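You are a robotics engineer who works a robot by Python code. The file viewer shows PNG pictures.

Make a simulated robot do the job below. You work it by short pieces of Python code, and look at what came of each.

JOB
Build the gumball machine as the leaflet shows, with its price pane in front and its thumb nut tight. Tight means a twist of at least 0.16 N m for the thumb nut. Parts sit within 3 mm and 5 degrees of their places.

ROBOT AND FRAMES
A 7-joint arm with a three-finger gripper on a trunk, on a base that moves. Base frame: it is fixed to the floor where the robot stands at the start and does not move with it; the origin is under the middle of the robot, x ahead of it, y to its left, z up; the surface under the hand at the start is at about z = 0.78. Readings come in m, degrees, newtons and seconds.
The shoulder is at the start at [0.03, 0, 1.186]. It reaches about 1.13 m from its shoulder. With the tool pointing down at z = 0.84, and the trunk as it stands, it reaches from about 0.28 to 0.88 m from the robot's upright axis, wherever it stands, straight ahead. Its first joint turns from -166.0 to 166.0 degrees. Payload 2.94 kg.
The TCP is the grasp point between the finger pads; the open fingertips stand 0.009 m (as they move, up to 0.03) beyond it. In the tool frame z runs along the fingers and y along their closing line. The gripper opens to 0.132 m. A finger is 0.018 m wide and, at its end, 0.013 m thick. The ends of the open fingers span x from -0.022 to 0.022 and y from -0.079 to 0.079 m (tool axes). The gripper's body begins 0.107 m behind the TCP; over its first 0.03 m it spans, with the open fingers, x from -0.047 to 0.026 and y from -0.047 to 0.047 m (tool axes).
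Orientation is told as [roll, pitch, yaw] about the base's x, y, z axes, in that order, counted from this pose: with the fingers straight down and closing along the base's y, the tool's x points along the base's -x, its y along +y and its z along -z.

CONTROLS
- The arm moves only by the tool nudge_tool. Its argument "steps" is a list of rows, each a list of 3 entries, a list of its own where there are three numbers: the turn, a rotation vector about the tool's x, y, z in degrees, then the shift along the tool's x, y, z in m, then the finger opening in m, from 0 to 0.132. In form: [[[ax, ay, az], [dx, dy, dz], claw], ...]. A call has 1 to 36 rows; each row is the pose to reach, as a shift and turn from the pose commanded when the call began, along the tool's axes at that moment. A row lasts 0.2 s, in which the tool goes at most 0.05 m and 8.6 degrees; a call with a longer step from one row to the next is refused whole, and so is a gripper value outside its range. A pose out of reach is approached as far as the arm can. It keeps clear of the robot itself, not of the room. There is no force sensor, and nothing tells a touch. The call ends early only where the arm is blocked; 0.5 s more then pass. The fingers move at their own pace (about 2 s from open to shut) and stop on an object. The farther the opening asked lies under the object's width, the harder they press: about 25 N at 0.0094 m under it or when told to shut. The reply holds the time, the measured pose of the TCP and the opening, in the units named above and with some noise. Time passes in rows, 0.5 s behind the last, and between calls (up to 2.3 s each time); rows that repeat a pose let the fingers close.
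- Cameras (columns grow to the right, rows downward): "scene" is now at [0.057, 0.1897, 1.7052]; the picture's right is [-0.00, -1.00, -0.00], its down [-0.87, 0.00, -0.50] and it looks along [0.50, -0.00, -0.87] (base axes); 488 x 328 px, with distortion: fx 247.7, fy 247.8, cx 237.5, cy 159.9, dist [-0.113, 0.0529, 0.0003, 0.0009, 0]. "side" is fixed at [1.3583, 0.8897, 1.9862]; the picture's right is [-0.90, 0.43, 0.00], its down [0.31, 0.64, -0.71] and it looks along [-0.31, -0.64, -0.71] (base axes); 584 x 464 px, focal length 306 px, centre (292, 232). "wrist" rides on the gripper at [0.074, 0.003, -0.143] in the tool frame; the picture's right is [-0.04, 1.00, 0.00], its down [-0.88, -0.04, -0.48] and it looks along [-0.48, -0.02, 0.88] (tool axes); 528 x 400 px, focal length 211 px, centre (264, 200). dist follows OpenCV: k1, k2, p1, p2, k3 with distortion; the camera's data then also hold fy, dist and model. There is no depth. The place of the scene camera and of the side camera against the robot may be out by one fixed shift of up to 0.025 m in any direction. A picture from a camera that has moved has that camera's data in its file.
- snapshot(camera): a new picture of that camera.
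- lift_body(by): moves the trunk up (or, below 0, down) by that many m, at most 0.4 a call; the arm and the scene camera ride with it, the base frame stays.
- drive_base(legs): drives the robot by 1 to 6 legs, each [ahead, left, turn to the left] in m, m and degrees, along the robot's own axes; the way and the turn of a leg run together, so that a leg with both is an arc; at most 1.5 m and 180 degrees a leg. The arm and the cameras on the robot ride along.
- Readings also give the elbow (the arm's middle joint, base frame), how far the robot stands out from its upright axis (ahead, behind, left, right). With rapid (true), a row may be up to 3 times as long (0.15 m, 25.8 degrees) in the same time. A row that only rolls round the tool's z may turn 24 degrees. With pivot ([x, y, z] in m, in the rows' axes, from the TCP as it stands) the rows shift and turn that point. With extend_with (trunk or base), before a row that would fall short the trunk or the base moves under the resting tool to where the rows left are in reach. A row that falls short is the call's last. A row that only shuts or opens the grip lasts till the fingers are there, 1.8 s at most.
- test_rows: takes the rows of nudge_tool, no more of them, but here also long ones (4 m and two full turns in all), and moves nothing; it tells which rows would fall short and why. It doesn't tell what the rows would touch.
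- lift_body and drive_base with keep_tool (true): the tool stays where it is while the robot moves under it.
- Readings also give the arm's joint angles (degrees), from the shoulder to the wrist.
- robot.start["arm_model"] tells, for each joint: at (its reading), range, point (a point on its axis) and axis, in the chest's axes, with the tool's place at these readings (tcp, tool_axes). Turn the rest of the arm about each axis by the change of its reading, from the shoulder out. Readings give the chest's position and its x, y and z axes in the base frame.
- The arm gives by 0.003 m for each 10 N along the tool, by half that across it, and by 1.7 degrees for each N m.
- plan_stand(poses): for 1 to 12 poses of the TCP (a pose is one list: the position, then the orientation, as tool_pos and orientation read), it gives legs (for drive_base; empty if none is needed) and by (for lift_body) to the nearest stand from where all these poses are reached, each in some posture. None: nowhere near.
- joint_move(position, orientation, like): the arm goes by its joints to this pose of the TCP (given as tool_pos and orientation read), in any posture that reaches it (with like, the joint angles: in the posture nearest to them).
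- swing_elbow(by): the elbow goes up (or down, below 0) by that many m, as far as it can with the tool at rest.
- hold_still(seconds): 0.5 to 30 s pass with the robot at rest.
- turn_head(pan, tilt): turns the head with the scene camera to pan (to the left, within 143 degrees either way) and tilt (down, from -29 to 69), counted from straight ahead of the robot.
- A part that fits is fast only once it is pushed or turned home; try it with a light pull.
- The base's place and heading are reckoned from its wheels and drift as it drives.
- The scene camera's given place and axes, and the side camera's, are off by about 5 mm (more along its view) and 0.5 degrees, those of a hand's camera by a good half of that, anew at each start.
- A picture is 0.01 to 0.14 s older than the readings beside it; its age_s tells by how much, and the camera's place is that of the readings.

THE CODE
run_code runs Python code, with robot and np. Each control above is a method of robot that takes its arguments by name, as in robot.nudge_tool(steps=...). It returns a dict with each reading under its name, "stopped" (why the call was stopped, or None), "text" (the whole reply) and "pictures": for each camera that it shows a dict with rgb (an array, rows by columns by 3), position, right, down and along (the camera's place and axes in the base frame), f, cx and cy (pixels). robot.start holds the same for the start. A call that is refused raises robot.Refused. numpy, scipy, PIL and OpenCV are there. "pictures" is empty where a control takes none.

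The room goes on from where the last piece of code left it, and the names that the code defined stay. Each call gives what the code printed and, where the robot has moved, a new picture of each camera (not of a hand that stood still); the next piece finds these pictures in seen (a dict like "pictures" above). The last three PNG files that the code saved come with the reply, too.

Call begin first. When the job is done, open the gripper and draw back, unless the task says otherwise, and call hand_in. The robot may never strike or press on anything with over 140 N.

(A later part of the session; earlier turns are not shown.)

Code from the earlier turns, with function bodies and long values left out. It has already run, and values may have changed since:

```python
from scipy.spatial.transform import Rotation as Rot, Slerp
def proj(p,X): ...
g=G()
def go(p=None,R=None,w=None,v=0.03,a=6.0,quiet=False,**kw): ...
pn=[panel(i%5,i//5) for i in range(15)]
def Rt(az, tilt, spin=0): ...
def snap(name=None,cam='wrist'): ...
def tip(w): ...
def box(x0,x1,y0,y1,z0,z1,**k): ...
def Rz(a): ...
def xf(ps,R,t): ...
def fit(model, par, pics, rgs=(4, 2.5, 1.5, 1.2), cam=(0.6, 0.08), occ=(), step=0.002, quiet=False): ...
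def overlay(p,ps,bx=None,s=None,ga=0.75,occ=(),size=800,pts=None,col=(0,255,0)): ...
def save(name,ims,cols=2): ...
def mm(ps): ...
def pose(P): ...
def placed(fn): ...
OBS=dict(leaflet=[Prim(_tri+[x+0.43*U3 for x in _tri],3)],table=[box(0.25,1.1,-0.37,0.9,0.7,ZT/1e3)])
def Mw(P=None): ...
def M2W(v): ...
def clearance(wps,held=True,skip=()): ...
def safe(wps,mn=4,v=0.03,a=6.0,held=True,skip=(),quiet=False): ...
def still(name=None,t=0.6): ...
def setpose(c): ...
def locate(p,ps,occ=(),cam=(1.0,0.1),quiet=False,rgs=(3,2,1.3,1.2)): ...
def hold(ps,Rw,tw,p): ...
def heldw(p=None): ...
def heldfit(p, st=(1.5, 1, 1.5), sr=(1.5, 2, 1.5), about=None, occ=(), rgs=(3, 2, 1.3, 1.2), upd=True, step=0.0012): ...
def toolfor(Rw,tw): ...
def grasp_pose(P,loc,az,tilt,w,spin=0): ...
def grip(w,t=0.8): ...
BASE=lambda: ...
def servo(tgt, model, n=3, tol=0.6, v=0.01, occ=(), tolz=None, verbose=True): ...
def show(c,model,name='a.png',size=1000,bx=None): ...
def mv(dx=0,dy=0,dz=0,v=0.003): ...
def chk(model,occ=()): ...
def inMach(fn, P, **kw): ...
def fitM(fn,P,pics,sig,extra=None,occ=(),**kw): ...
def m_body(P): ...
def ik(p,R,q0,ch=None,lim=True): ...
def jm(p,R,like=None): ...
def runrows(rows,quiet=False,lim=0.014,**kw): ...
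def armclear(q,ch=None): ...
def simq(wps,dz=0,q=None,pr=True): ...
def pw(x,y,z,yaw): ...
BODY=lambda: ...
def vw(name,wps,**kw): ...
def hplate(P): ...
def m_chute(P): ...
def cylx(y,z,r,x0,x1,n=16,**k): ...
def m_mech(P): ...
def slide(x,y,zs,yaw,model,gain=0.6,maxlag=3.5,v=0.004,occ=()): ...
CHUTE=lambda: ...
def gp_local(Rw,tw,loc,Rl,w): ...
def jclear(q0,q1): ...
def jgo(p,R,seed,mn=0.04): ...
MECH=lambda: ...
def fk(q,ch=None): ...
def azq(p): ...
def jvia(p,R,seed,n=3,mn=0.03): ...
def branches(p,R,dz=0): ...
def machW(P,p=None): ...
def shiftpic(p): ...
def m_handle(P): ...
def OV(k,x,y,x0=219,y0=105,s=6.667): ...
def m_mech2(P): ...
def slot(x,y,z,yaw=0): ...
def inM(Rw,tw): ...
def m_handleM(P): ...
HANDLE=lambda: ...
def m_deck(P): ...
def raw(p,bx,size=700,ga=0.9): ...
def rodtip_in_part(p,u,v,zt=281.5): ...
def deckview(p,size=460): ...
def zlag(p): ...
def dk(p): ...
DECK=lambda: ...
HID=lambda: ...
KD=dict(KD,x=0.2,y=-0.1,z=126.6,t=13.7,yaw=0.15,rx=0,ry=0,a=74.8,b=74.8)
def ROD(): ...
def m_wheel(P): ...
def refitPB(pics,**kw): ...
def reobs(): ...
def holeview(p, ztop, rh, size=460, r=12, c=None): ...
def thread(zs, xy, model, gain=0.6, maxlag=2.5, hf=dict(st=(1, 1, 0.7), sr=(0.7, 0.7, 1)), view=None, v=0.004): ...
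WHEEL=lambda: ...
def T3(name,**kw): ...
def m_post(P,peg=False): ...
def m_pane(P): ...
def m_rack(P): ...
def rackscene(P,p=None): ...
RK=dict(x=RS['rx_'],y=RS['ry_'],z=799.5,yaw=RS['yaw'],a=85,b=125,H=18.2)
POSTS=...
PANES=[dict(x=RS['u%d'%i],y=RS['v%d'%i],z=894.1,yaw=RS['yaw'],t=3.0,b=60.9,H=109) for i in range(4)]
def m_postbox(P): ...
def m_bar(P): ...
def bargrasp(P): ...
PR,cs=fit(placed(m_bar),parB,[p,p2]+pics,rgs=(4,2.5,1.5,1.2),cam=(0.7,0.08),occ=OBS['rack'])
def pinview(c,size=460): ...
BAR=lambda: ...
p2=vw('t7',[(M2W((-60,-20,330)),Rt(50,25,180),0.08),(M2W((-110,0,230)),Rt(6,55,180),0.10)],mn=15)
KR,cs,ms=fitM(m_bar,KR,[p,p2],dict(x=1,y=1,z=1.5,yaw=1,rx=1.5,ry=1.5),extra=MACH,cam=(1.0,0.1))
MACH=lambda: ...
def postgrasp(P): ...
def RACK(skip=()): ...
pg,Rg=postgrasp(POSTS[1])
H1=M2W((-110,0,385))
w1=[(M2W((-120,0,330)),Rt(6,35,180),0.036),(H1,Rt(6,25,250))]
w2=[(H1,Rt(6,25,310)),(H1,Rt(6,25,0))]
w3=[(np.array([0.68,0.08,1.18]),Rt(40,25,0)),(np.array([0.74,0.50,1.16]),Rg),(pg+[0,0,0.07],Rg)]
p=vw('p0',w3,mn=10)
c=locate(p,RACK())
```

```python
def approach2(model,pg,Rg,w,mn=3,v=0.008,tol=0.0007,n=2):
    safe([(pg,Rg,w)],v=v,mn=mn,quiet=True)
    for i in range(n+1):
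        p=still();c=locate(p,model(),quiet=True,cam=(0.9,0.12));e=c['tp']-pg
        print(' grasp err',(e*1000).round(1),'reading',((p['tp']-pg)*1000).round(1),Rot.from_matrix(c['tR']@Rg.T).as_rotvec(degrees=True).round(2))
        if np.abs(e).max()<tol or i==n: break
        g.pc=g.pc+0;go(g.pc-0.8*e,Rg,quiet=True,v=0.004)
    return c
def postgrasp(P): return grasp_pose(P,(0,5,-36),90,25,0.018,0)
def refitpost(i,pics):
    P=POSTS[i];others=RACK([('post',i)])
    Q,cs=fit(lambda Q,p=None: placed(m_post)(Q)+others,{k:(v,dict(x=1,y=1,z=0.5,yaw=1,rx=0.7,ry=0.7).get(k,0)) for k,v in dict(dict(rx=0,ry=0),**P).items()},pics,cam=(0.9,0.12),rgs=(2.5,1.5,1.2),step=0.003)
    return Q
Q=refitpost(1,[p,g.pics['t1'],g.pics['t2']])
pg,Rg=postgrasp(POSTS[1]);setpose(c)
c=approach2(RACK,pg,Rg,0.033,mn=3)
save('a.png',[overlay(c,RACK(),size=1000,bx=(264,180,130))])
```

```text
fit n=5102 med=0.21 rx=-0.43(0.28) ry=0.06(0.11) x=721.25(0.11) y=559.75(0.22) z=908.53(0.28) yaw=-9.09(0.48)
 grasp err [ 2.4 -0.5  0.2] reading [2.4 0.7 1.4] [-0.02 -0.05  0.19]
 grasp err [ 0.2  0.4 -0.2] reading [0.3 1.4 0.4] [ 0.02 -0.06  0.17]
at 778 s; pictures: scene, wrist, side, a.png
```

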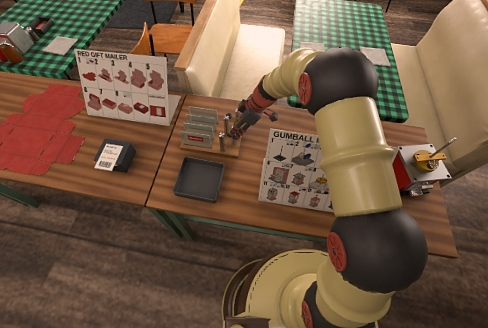

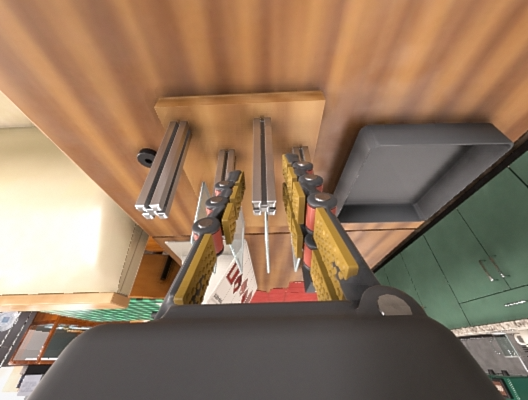

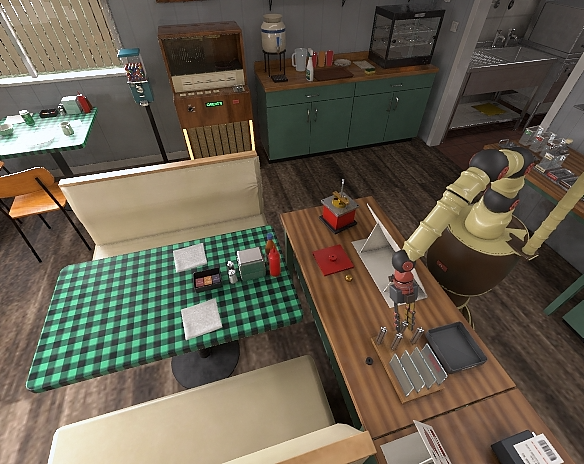

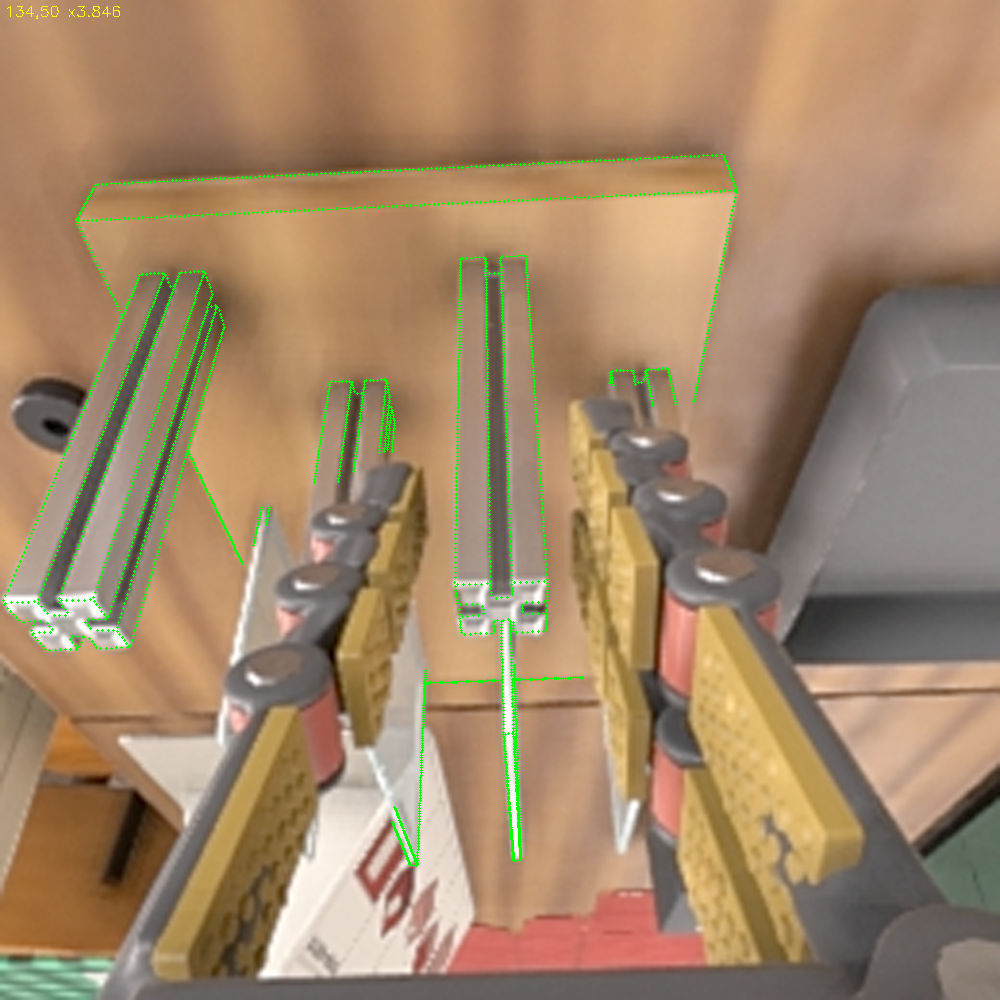

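```python
def takepost(i):
    P=POSTS[i];grip(0.022,0.5);grip(0.006,0.9);p=snap();c=locate(p,RACK())
    hold(mm(m_post(P,True)),*pose(P),dict(c,width=p['width']));OBS.pop('post%d'%i);POSTS[i]=None;g.Rpart=Rz(-90)
    for dz in(0.006,0.012,0.014):
        go(g.pc+[0,0,dz],v=0.004,quiet=True);p=still();c=locate(p,RACK());print('  rise',((c['tp']-g.pc)*1000).round(1))
    return p,c
PP=dict(POSTS[1])
p,c=takepost(1)
im=heldfit(p,st=(1,0.5,1),sr=(0.7,1,0.7),upd=False)
save('a.png',[overlay(c,RACK()+xf(g.held['ps'],*heldw(c)),size=700,bx=(264,150,100)),raw(p,(262,122,25),700)])
```

```text
width 0.0222
width 0.018
fit n=1494 med=0.26 
 located: vs reading [-0.05 -1.26 -0.68] vs cmd [ 2.03 -0.21  0.41] [-0.1  -0.02  0.15]
fit n=1277 med=0.22 
 located: vs reading [ 0.67 -0.42 -0.55] vs cmd [ 1.66  0.73 -1.25] [-0.16 -0.02  0.22]
  rise [ 1.7  0.7 -1.3]
fit n=1353 med=0.22 
 located: vs reading [ 0.64 -0.12 -0.81] vs cmd [ 1.84 -0.21 -1.06] [-0.16  0.1   0.26]
  rise [ 1.8 -0.2 -1.1]
fit n=1457 med=0.20 
 located: vs reading [ 0.65 -0.56 -1.02] vs cmd [ 1.82  0.75 -0.63] [-0.2   0.08  0.24]
  rise [ 1.8  0.8 -0.6]
fit n=418 med=0.23 x=-0.76(0.36) y=-0.24(0.09) z=0.35(0.71) a=-0.42(0.24) b=-0.03(0.28) c=-0.25(0.44)
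at 786 s; pictures: scene, wrist, side, a.png
```

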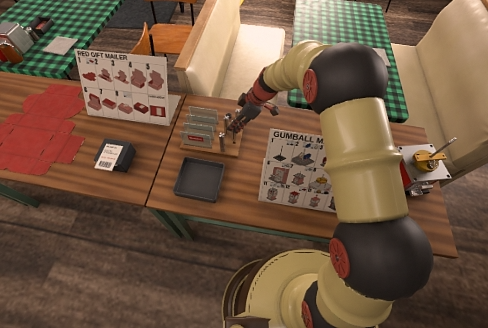

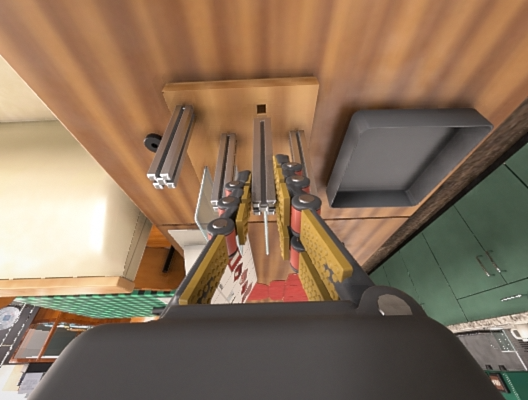

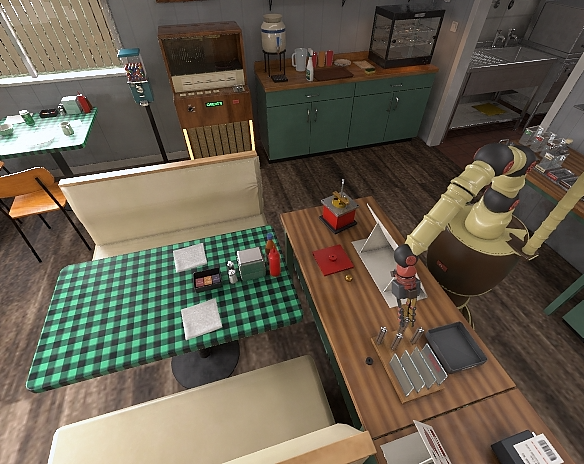

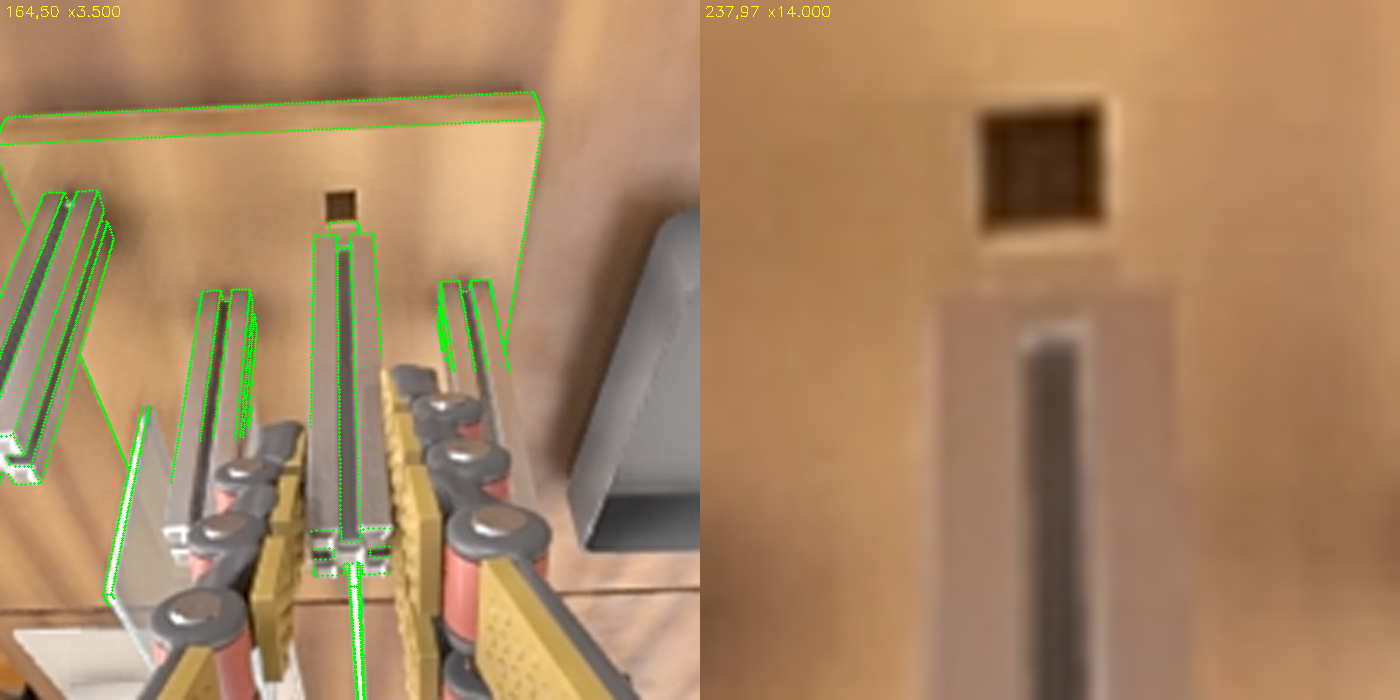

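```python
def hole(sx,sy):
    v=Rz(KD['yaw'])@np.array([sx*KD['c'],sy*KD['c'],0]);return v[0]+KD['x'],v[1]+KD['y']
def carrypost(sx,sy,up=0.115):
    x,y=hole(sx,sy)
    wps=[(g.pc+[0,0,up],g.Rc),(np.array([0.76,0.44,1.12]),g.Rc),(np.array([0.73,0.08,1.20]),Rt(40,25,0)),slot(x,y,430,0.15),slot(x,y,300,0.15),slot(x,y,262,0.15)]
    simq(wps);return vw('pp',wps,v=0.03,mn=6)
p=carrypost(1,-1);x,y=hole(1,-1)
c=servo((x,y,256,0.15),MACH,n=2,tol=0.5)
def pegview(c,size=700,r=22):
    Rw,tw=heldw(c);uv=proj(c,(tw+Rw@[0,0,-0.118])[None])[0]
    return np.hstack([overlay(c,MACH()+xf(g.held['ps'],Rw,tw),bx=(uv[0],uv[1],r),size=size,ga=0.9),raw(c,(int(uv[0]-r)+r,int(uv[1]-r)+r,r),size)])
heldfit(c,st=(1,0.5,1),sr=(0.7,1,0.7),upd=False)
save('a.png',[pegview(c)])
```

```text
[ -8.  14.  34.  78.  31.  51. -92.] [623.  79.  -0.]
[  3.  15.  32.  68.  28.  65. -95.] [585. 107.  -0.]
[ 33.  12.  33.  61.  25.  69. -80.] [409. 126.  -0.]
[ 54.  24.  31.  40.  22.  73. -64.] [379. 142.  -0.]
[ 54.  25.  38.  47.  25.  60. -70.] [268. 189.  -0.]
[ 54.  27.  38.  49.  26.  56. -72.] [232. 183.  -0.]
pp [53.9, 30.5, 25.4, 60.6, 27.0, 53.2, -74.1]
 at [ 69.09 -65.78 263.36] [-0.01  0.17  0.27] | vs reading [-0.6  0.3 -0.5]
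 at [ 66.7  -66.53 255.86] [0.04 0.14 0.28] | vs reading [-1.3  0.2 -0.4]
 at [ 65.91 -65.82 256.27] [ 0.07 -0.37  0.29] | vs reading [-1.8  0.3  0.1]
fit n=401 med=0.18 x=-0.53(0.38) y=-0.28(0.11) z=-0.58(0.73) a=-0.05(0.25) b=-0.45(0.29) c=0.03(0.50)
at 800 s; pictures: scene, wrist, side, a.png
```

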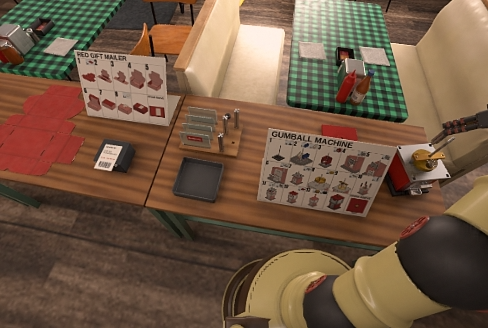

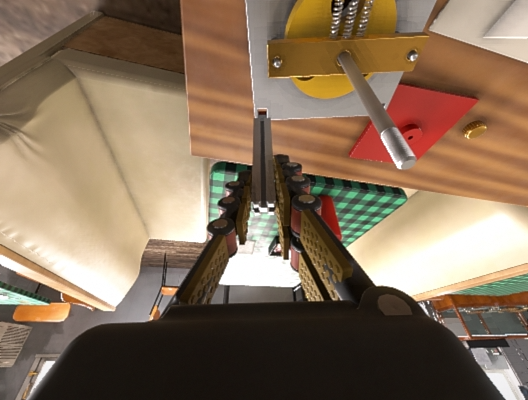

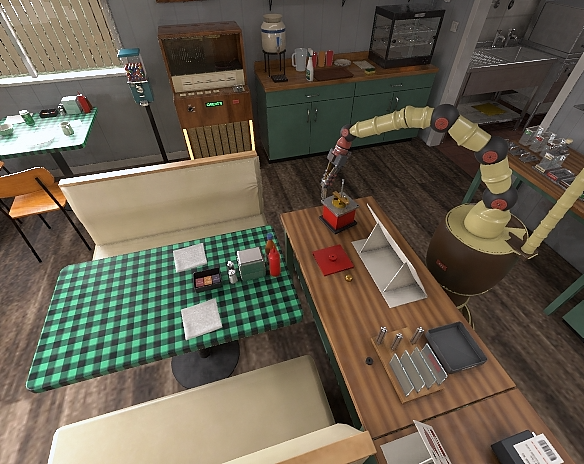

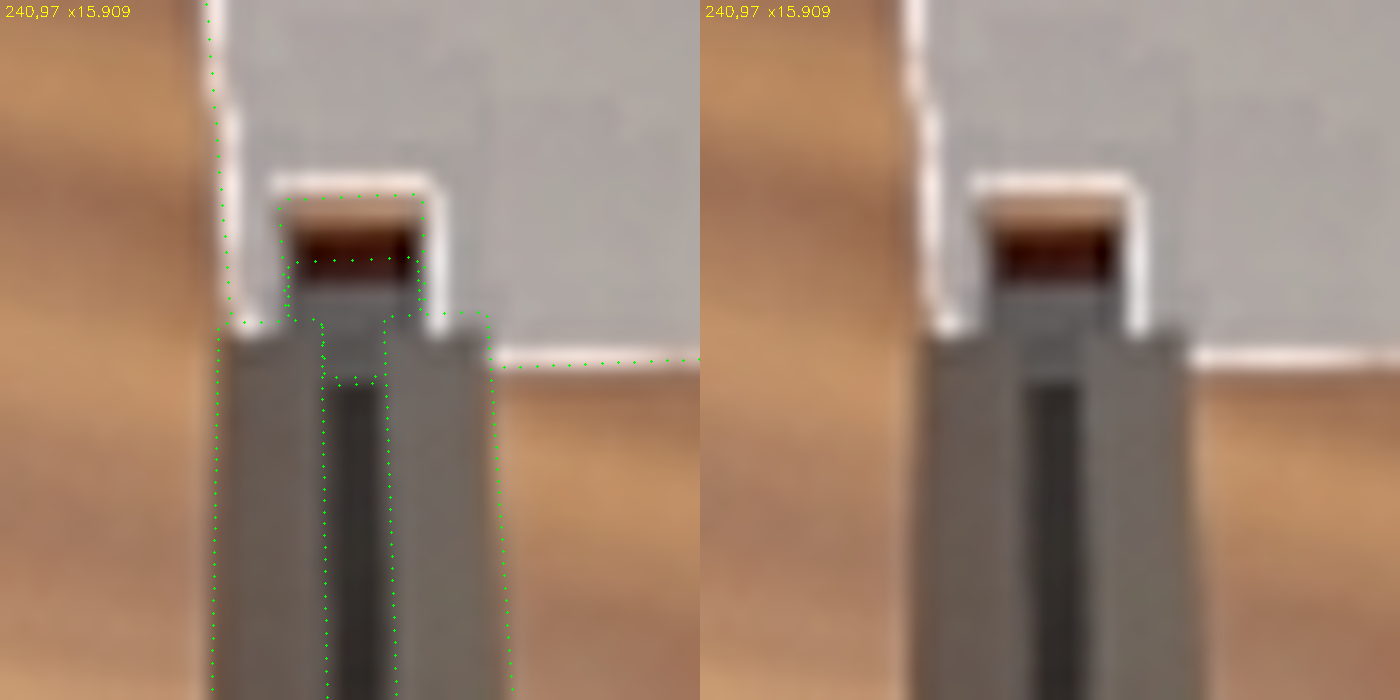

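```python
def heldfitW(p,st=(1,0.5,0.3),sr=(0.5,1,0.5),rgs=(2.5,1.5,1.2),upd=True,step=0.0012,quiet=False,occ=()):
    # perturbation along the machine's axes about the fingertips
    H=g.held;c0=np.array([0,0,tip(p['width'])-0.015]);A=p['tR'].T@Mw()[0]
    def Hp(P):
        Q=Rot.from_rotvec(A@[P['a'],P['b'],P['c']],degrees=True).as_matrix();return Q@H['R'],c0+Q@(H['t']-c0)+A@np.array([P['x'],P['y'],P['z']])*1e-3
    def mod(P,q):
        R,t=Hp(P);return xf(H['ps'],q['tR']@R,q['tp']+q['tR']@t)
    P,_=fit(mod,{k:(0,s) for k,s in zip('xyzabc',list(st)+list(sr))},[p],cam=None,rgs=rgs,step=step,quiet=quiet,occ=occ)
    if upd: H['R'],H['t']=Hp(P)
    return P
def m_post(P,peg=False):
    a=P['a'];gw=P['gw'];gd=P['gd'];L=P['L'];ps=[]
    for sx in(-1,1):
        for sy in(-1,1):
            x=sorted([sx*gw,sx*a]);y=sorted([sy*gw,sy*a]);ps.append(box(*x,*y,-L,0))
    ps.append(box(-(a-gd),a-gd,-(a-gd),a-gd,-L,-0.01,skip='b'))
    if peg: ps.append(box(-P['pw'],P['pw'],-P['pw'],P['pw'],-L-P['pl'],-L,skip='t'))
    return ps
for P in POSTS+[PP]:
    if P: P['pl']=13
g.held['ps']=mm(m_post(PP,True))
heldfitW(c,upd=False);heldfitW(c)
def foot(c):
    Rw,tw=heldw(c);return inM(Rw,tw+Rw@[0,0,-0.1224])
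print(inM(*heldw(c)),foot(c),hole(1,-1))
save('a.png',[pegview(c)]);show(c,MACH,'b.png',900,(264,160,65))
```

```text
fit n=394 med=0.17 x=0.81(0.40) y=-0.29(0.08) z=0.15(0.27) a=0.06(0.08) b=-0.15(0.22) c=0.01(0.44)
fit n=394 med=0.17 x=0.81(0.40) y=-0.29(0.08) z=0.15(0.27) a=0.06(0.08) b=-0.15(0.22) c=0.01(0.44)
(array([ 66.66, -66.13, 256.43]), array([ 0.13, -0.53,  0.29])) (array([ 67.78, -65.85, 134.03]), array([ 0.13, -0.53,  0.29])) (np.float64(66.14948541088786), np.float64(-65.70507558871944))
at 800 s; pictures: a.png, b.png
```

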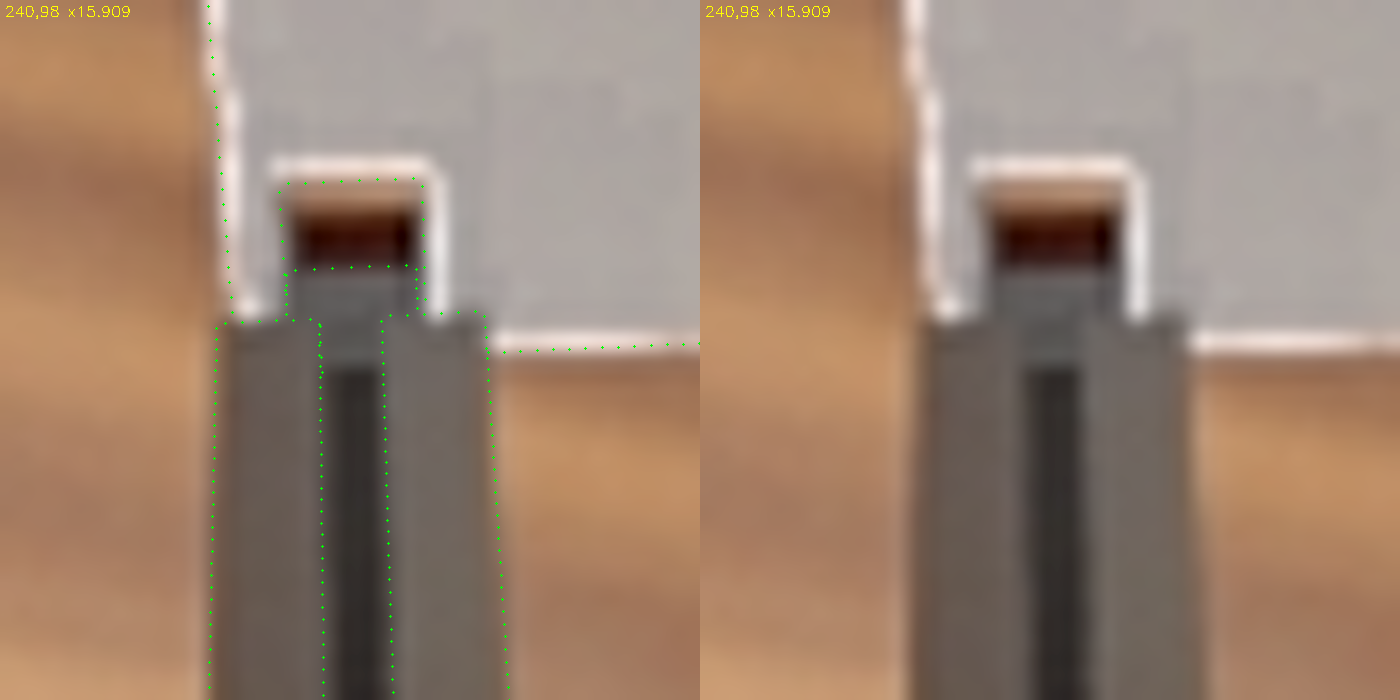

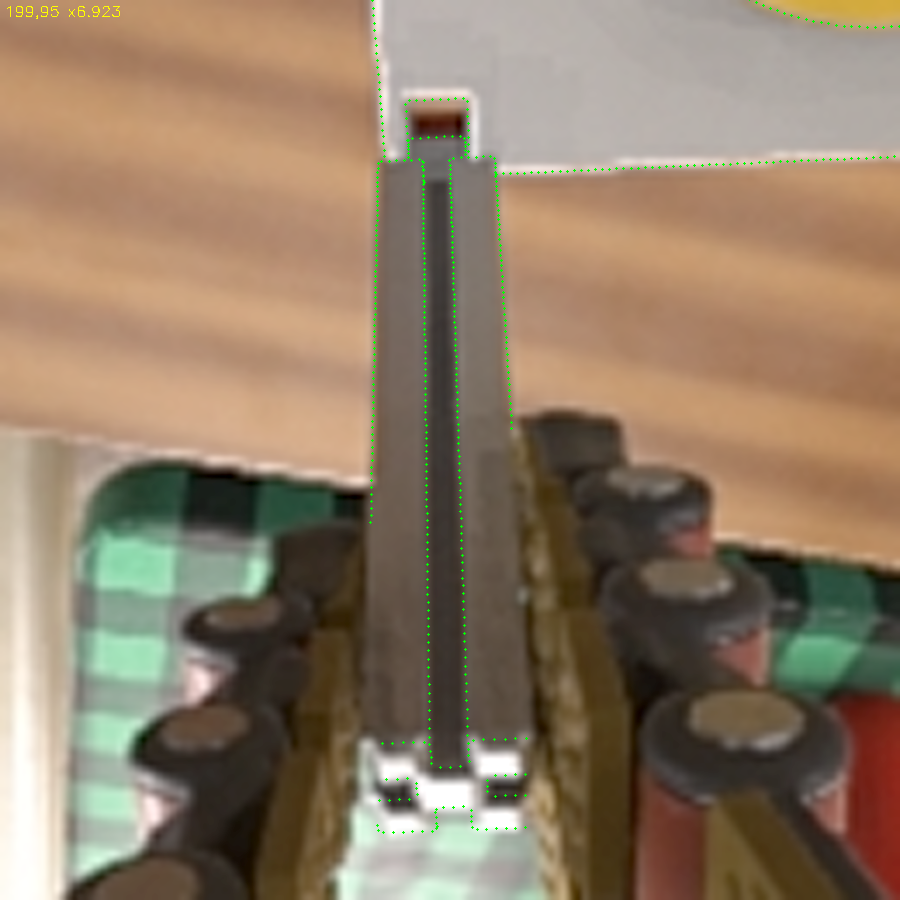

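```python
def reorigin(d):
    H=g.held;d=np.array(d,float)*1e-3;H['ps']=xf(H['ps'],np.eye(3),-d);H['t']=H['t']+H['R']@d
reorigin((0,0,-122.4))
def pegview(c,size=340,r=16):
    Rw,tw=heldw(c);uv=proj(c,tw[None])[0]
    return overlay(c,MACH()+xf(g.held['ps'],Rw,tw),bx=(uv[0],uv[1],r),size=size,ga=0.9)
def align(tgt,yaw,model,n=3,tol=0.3,gain=0.75):
    # correct orientation once, then position by increments
    c=g.c;R,t=heldw(c);Rd=Mw()[0]@Rz(yaw)@g.Rpart;dR=Rd@R.T;Rc_,tc_=heldw();e=M2W(tgt)-t
    go(*toolfor(dR@Rc_,tc_+e),v=0.004,quiet=True);c=chk(model)
    for i in range(n):
        e=np.array(tgt)-inM(*heldw(c))[0]
        if np.abs(e[:2]).max()<tol: break
        mv(gain*e[0],gain*e[1],0.5*e[2]);c=chk(model)
    return c
g.c=c;x,y=hole(1,-1)
c=align((x,y,130.5),0.15,MACH)
ims=[pegview(c)]+thread([-2.5,-2.5,-3,-4],(x,y),MACH,gain=0.6,maxlag=2.8,hf=None,view=pegview)
save('a.png',ims,3)
```

```text
part [ 65.92 -65.84 130.92] [-0.31  0.1   0.3 ] | cmd [ 65.6  -65.74 130.22] [-0.07  0.37  0.01] | reading [ 66.71 -66.25 130.7 ] w 0.018
part [ 66.26 -65.02 128.4 ] [-0.25  0.1   0.29] moved -2.5 of -2.5 | cmd [ 65.73 -65.66 127.72] | read [ 67.8  -65.92 127.94] 0.018
part [ 66.55 -65.49 124.75] [-0.29  0.14  0.29] moved -3.7 of -2.5 | cmd [ 65.67 -66.07 125.22] | read [ 68.16 -65.16 124.48] 0.018
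part [ 66.24 -65.55 122.04] [-0.34 -0.14  0.35] moved -2.7 of -3.0 | cmd [ 65.43 -66.2  122.22] | read [ 66.9  -66.39 122.25] 0.018
part [ 66.23 -65.98 117.88] [-0.34  0.04  0.34] moved -4.2 of -4.0 | cmd [ 65.37 -66.3  118.22] | read [ 67.53 -66.47 117.53] 0.018
at 806 s; pictures: scene, wrist, side, a.png
```

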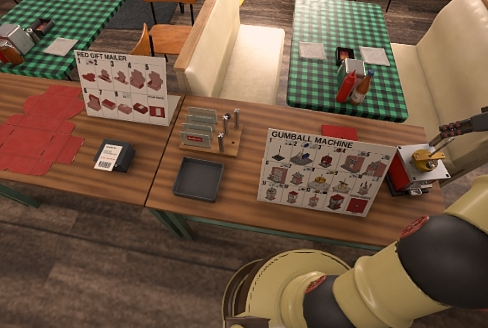

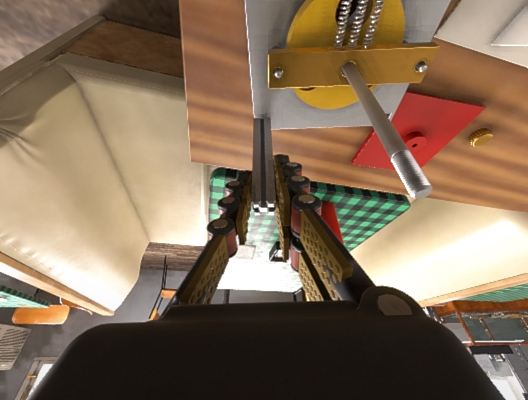

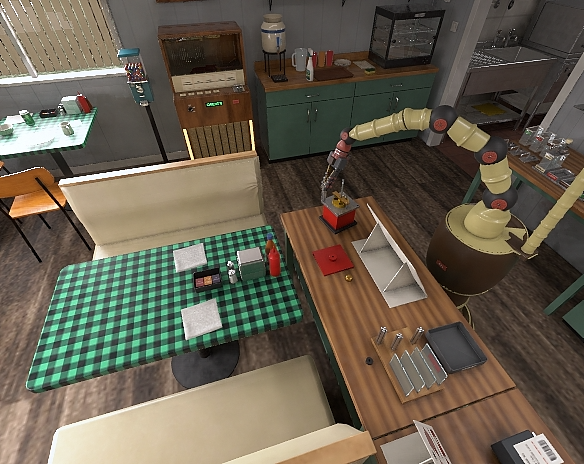

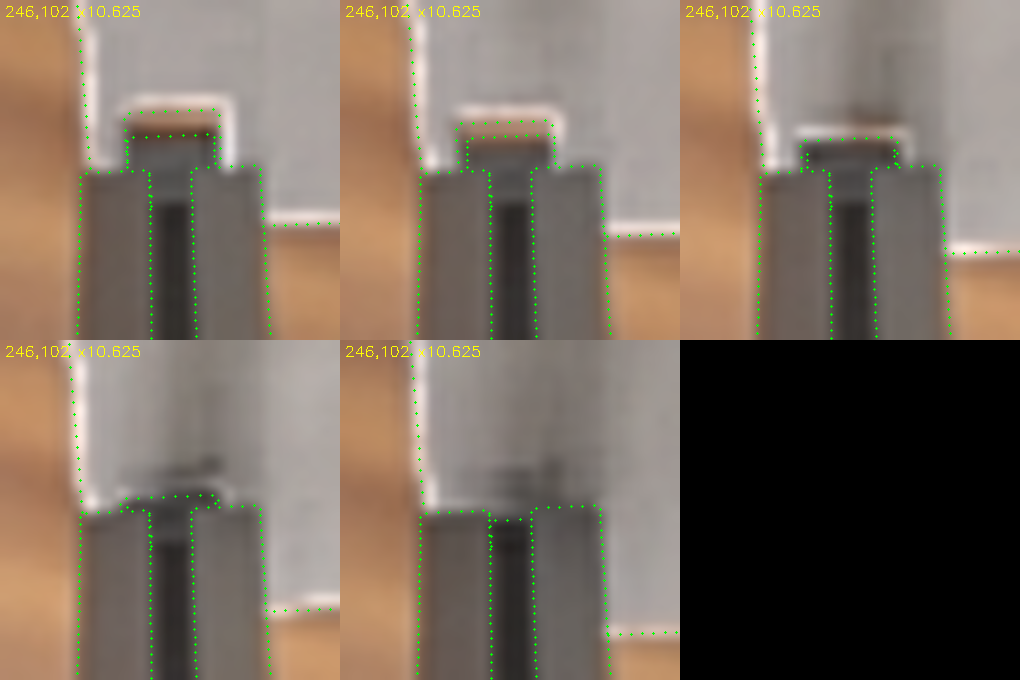

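```python
thread([-3,-2,-2],(x,y),MACH,gain=0.4,maxlag=2.5,hf=None)
MP=[]
def POSTM(): return [q for P in MP for q in inMach(m_post,P)(P)]
def MACH(): return BASE()+BODY()+CHUTE()+MECH()+HANDLE()+DECK()+WHEEL()+BAR()+POSTM()
def droppost(sx,sy):
    x,y=hole(sx,sy);mv(0,0,max(0,inM(*heldw(g.c))[0][2]-inM(*heldw())[0][2]-0.3));grip(0.034,0.5);g.held=None
    P=dict(PP,x=x,y=y,z=236.0,yaw=0.15,rx=0,ry=0)
    go(g.pc+[0,0,0.06],v=0.012,quiet=True);p=still()
    Q,cs,ms=fitM(m_post,P,[p],dict(x=2,y=2,z=1,yaw=1.5,rx=1,ry=1),extra=MACH,cam=(1.0,0.1))
    MP.append(P);OBS['mpost%d'%len(MP)]=inMach(m_postbox,P)(P)
    save('a.png',[overlay(cs[0],ms,size=900,bx=(264,120,115))])
droppost(1,-1)
```

```text
part [ 66.33 -66.05 115.2 ] [-0.28  0.08  0.31] moved -2.7 of -3.0 | cmd [ 65.34 -66.19 115.22] | read [ 67.12 -65.77 114.65] 0.018
part [ 66.15 -65.86 113.09] [-0.43  0.03  0.34] moved -2.1 of -2.0 | cmd [ 65.27 -66.05 113.22] | read [ 66.92 -66.06 112.83] 0.018
part [ 66.2  -65.67 113.05] [-0.47  0.07  0.31] moved -0.0 of -2.0 | cmd [ 65.27 -65.99 111.22] | read [ 67.41 -65.81 112.47] 0.018
width 0.0344
fit n=852 med=0.23 x=65.59(0.71) y=-65.29(0.18) z=235.86(0.78) yaw=0.19(0.77) rx=0.03(0.13) ry=0.01(0.34)
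at 813 s; pictures: scene, wrist, side, a.png
```

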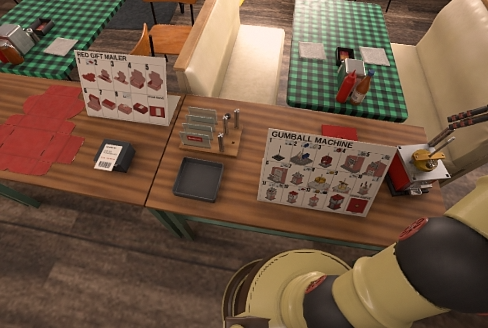

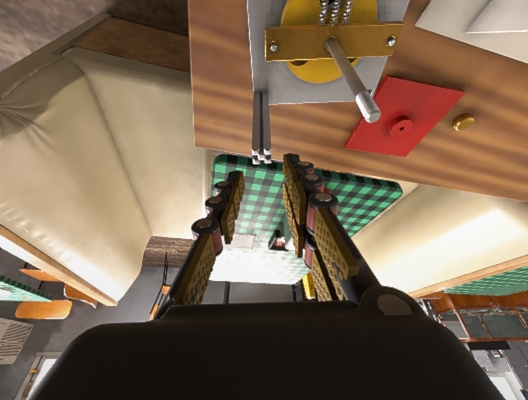

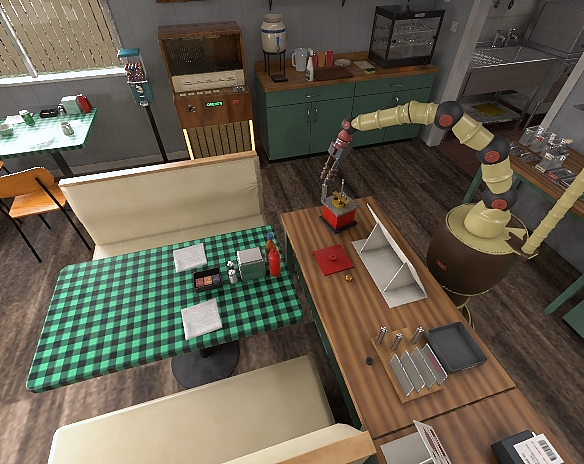

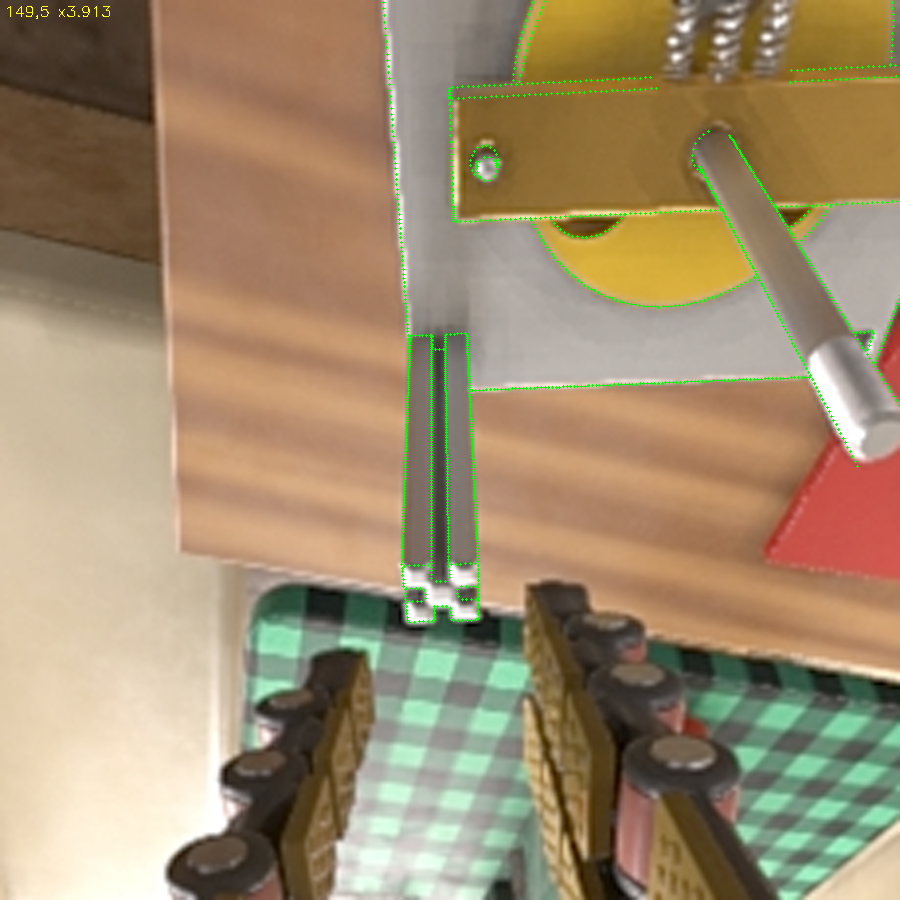

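```python
def fetchpost(i):
    pg,Rg=postgrasp(POSTS[i])
    wps=[(np.array([g.pc[0],g.pc[1],1.17]),g.Rc,0.033),(np.array([0.73,0.08,1.18]),Rt(40,25,0)),(np.array([0.76,0.46,1.12]),Rg),(pg+[0,0,0.07],Rg)]
    simq(wps,pr=False);p=vw('p0',wps,mn=10);c=locate(p,RACK());setpose(c)
    Q=refitpost(i,[p,g.pics['t1'],g.pics['t2']])
    assert abs(Q['x']-POSTS[i]['x'])<1.5 and abs(Q['y']-POSTS[i]['y'])<1.5
    c=approach2(RACK,pg,Rg,0.033,mn=3)
    assert np.abs(c['tp']-pg).max()<0.0012
    return takepost(i)
def carrypost(sx,sy,up=0.115):
    x,y=hole(sx,sy)
    wps=[(g.pc+[0,0,up],g.Rc),(np.array([0.76,0.44,1.12]),g.Rc),(np.array([0.73,0.08,1.20]),Rt(40,25,0)),slot(x,y,305,0.15),slot(x,y,180,0.15),slot(x,y,140,0.15)]
    simq(wps);p=vw('pp',wps,v=0.03,mn=6);g.c=locate(p,MACH())
    c=align((x,y,134),0.15,MACH,n=0);heldfitW(c);c=align((x,y,130.5),0.15,MACH);return c
p,c=fetchpost(3);reorigin((0,0,-122.4));i1=overlay(c,RACK()+xf(g.held['ps'],*heldw(c)),size=700,bx=(264,150,100))
c=carrypost(1,1);print(hole(1,1))
save('a.png',[i1,pegview(c,700)])
```

```text
p0 [-6.1, 29.6, 31.2, 65.2, 31.6, 50.7, -94.1]
fit n=1824 med=0.18 
 located: vs reading [-0.23 -1.   -1.18] vs cmd [-0.07  1.41 -0.57] [-0.21 -0.32  0.05]
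fit n=4369 med=0.19 rx=0.10(0.23) ry=0.14(0.10) x=808.19(0.12) y=546.00(0.23) z=908.87(0.28) yaw=-9.27(0.48)
 grasp err [ 2.3 -1.3 -0.5] reading [ 2.  -1.4  0.5] [-0.16 -0.35  0.07]
 grasp err [ 0.4 -0.6 -0.5] reading [0.5 0.  0.3] [-0.17 -0.33  0.01]
width 0.0215
width 0.0179
fit n=1422 med=0.21 
 located: vs reading [-0.23 -0.81 -1.24] vs cmd [ 2.36 -1.33 -0.76] [-0.06  0.03  0.03]
fit n=1159 med=0.18 
 located: vs reading [ 0.55  0.2  -0.76] vs cmd [ 1.9  -0.71 -0.54] [-0.08  0.05  0.01]
  rise [ 1.9 -0.7 -0.5]
fit n=1243 med=0.19 
 located: vs reading [-0.53 -0.35 -0.49] vs cmd [ 2.29 -0.79  0.16] [-0.1   0.04  0.  ]
  rise [ 2.3 -0.8  0.2]
fit n=1290 med=0.19 
 located: vs reading [-0.39 -0.75 -0.36] vs cmd [ 1.9  -0.76 -0.08] [-0.13  0.06  0.04]
  rise [ 1.9 -0.8 -0.1]
[ -6.  26.  31.  62.  29.  58. -89.] [617.  92.  -0.]
[  3.  14.  34.  67.  28.  65. -95.] [585. 110.  -0.]
[ 33.  12.  33.  61.  25.  69. -80.] [409. 126.  -0.]
[ 48.   5.  35.  66.  23.  61. -62.] [388. 146.  -0.]
[ 48.   9.  38.  73.  27.  48. -70.] [269. 159.  -0.]
[ 48.  11.  39.  75.  29.  44. -73.] [231. 139.  -0.]
pp [47.9, 13.0, 33.9, 78.6, 30.1, 42.9, -73.3]
fit n=894 med=0.27 
 located: vs reading [-1.12  0.14  0.04] vs cmd [ 1.99 -0.96  0.47] [ 0.07 -0.04 -0.22]
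part [ 64.6   66.75 134.11] [0.27 0.12 0.46] | cmd [ 63.82  66.91 133.52] [-0.06  0.05  0.37] | reading [ 66.01  66.29 134.4 ] w 0.0179
fit n=402 med=0.16 x=0.20(0.38) y=-0.91(0.07) z=0.05(0.26) a=0.51(0.07) b=-0.27(0.21) c=-0.10(0.42)
part [ 65.75  65.89 130.87] [-0.08  0.02 -0.18] | cmd [ 65.02  66.01 129.91] [-0.33 -0.08  0.06] | reading [ 67.37  65.32 129.89] w 0.0179
(np.float64(65.80507558871945), np.float64(65.84948541088787))
at 845 s; pictures: scene, wrist, side, a.png
```

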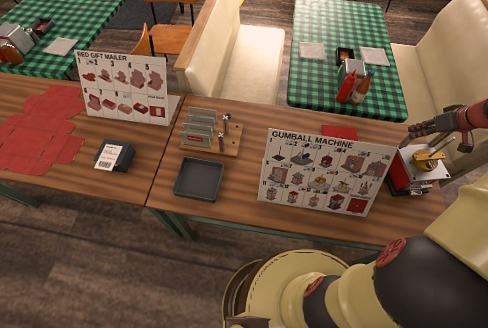

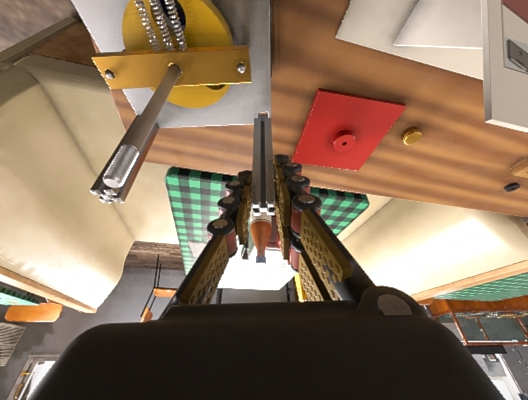

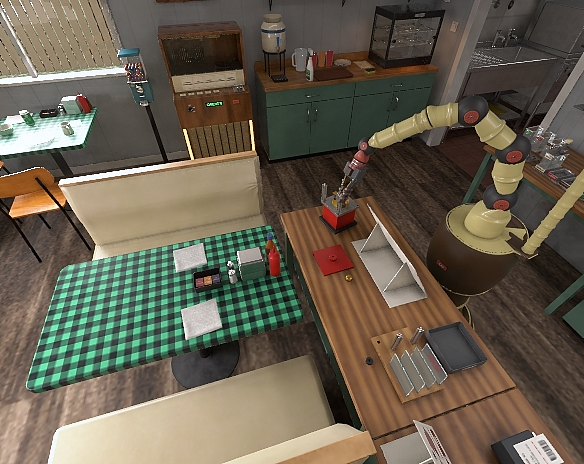

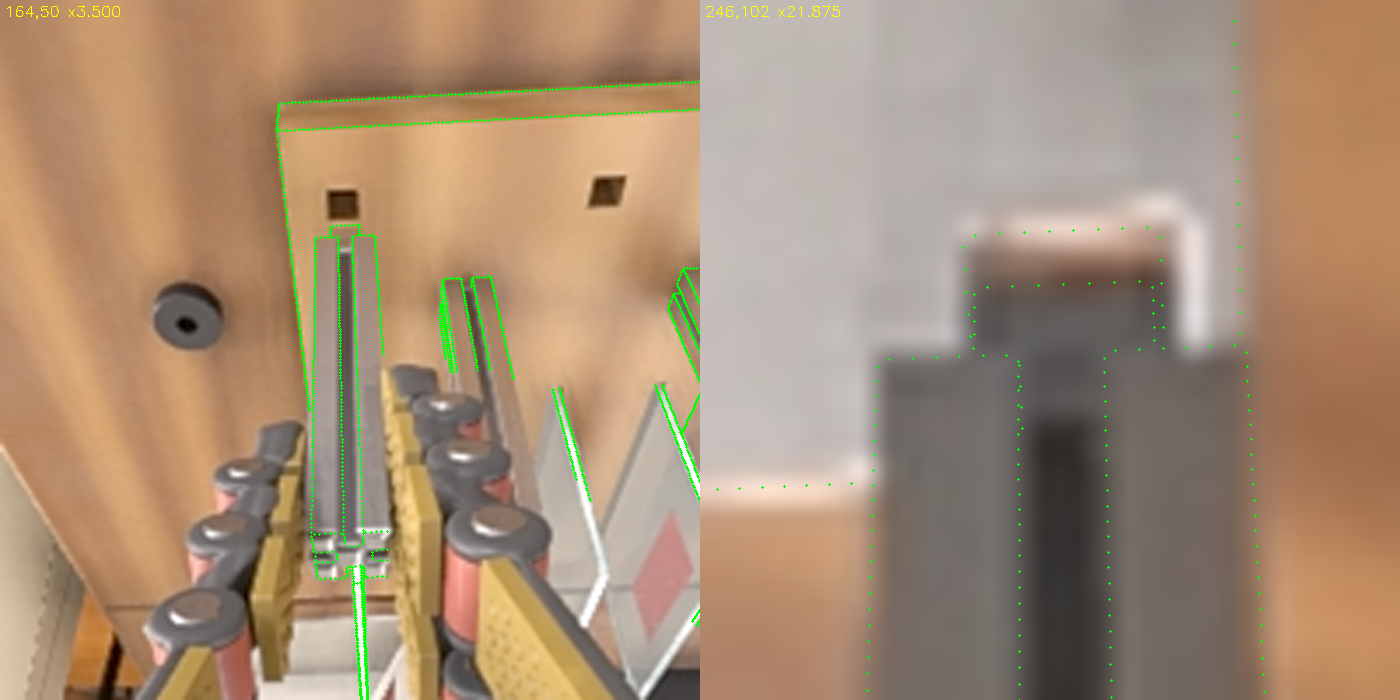

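```python
def seatpost(sx,sy,d=(0,0)):
    x,y=hole(sx,sy);x+=d[0];y+=d[1]
    ims=thread([-2.5,-2.5,-3,-4,-3.5,-2],(x,y),MACH,gain=0.55,maxlag=2.8,hf=None,view=pegview);save('b.png',ims,3)
    z=inM(*heldw(g.c))[0][2]
    if z<115: thread([-2],(x,y),MACH,gain=0.3,maxlag=9,hf=None)
    z=inM(*heldw(g.c))[0][2];P=heldfitW(g.c,st=(1,0.5,2),upd=False)
    if z<114.3 and abs(P['z'])<1.2: droppost(sx,sy)
    else: print('NOT seated',z)
seatpost(1,1,(0.1,0.2))
```

```text
part [ 65.9   65.69 128.39] [-0.09 -0.   -0.18] moved -2.5 of -2.5 | cmd [ 65.1   66.1  127.41] | read [ 66.72  65.65 127.77] 0.0179
part [ 66.07  66.16 125.03] [ 0.1   0.04 -0.15] moved -3.4 of -2.5 | cmd [ 65.11  66.29 124.91] | read [ 67.9   65.66 124.9 ] 0.0179
part [ 65.51  66.18 121.85] [ 0.04 -0.06 -0.14] moved -3.2 of -3.0 | cmd [ 65.02  66.23 121.91] | read [ 67.18  65.55 120.81] 0.0179
part [ 65.55  66.22 118.64] [ 0.04  0.03 -0.14] moved -3.2 of -4.0 | cmd [ 65.23  66.16 117.91] | read [ 66.04  65.47 117.9 ] 0.0179
part [ 66.16  66.52 113.58] [-0.24 -0.08 -0.13] moved -5.1 of -3.5 | cmd [ 65.43  66.07 114.41] | read [ 67.11  65.4  112.83] 0.0179
part [ 66.33  66.33 113.3 ] [-0.45 -0.31 -0.16] moved -0.3 of -2.0 | cmd [ 65.29  65.81 112.41] | read [ 67.27  65.36 113.33] 0.0179
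part [ 65.97  66.86 114.21] [ 0.14 -0.29 -0.08] moved 0.9 of -2.0 | cmd [ 65.16  65.72 110.41] | read [ 67.13  66.54 114.57] 0.0179
fit n=398 med=0.17 x=-0.14(0.69) y=-0.00(0.07) z=0.08(0.53) a=0.04(0.07) b=0.08(0.31) c=-0.16(0.43)
width 0.0342
fit n=1189 med=0.24 x=65.96(0.72) y=66.63(0.18) z=236.28(0.78) yaw=-0.33(0.87) rx=0.15(0.13) ry=0.06(0.35)
at 857 s; pictures: scene, wrist, side, b.png, a.png
```

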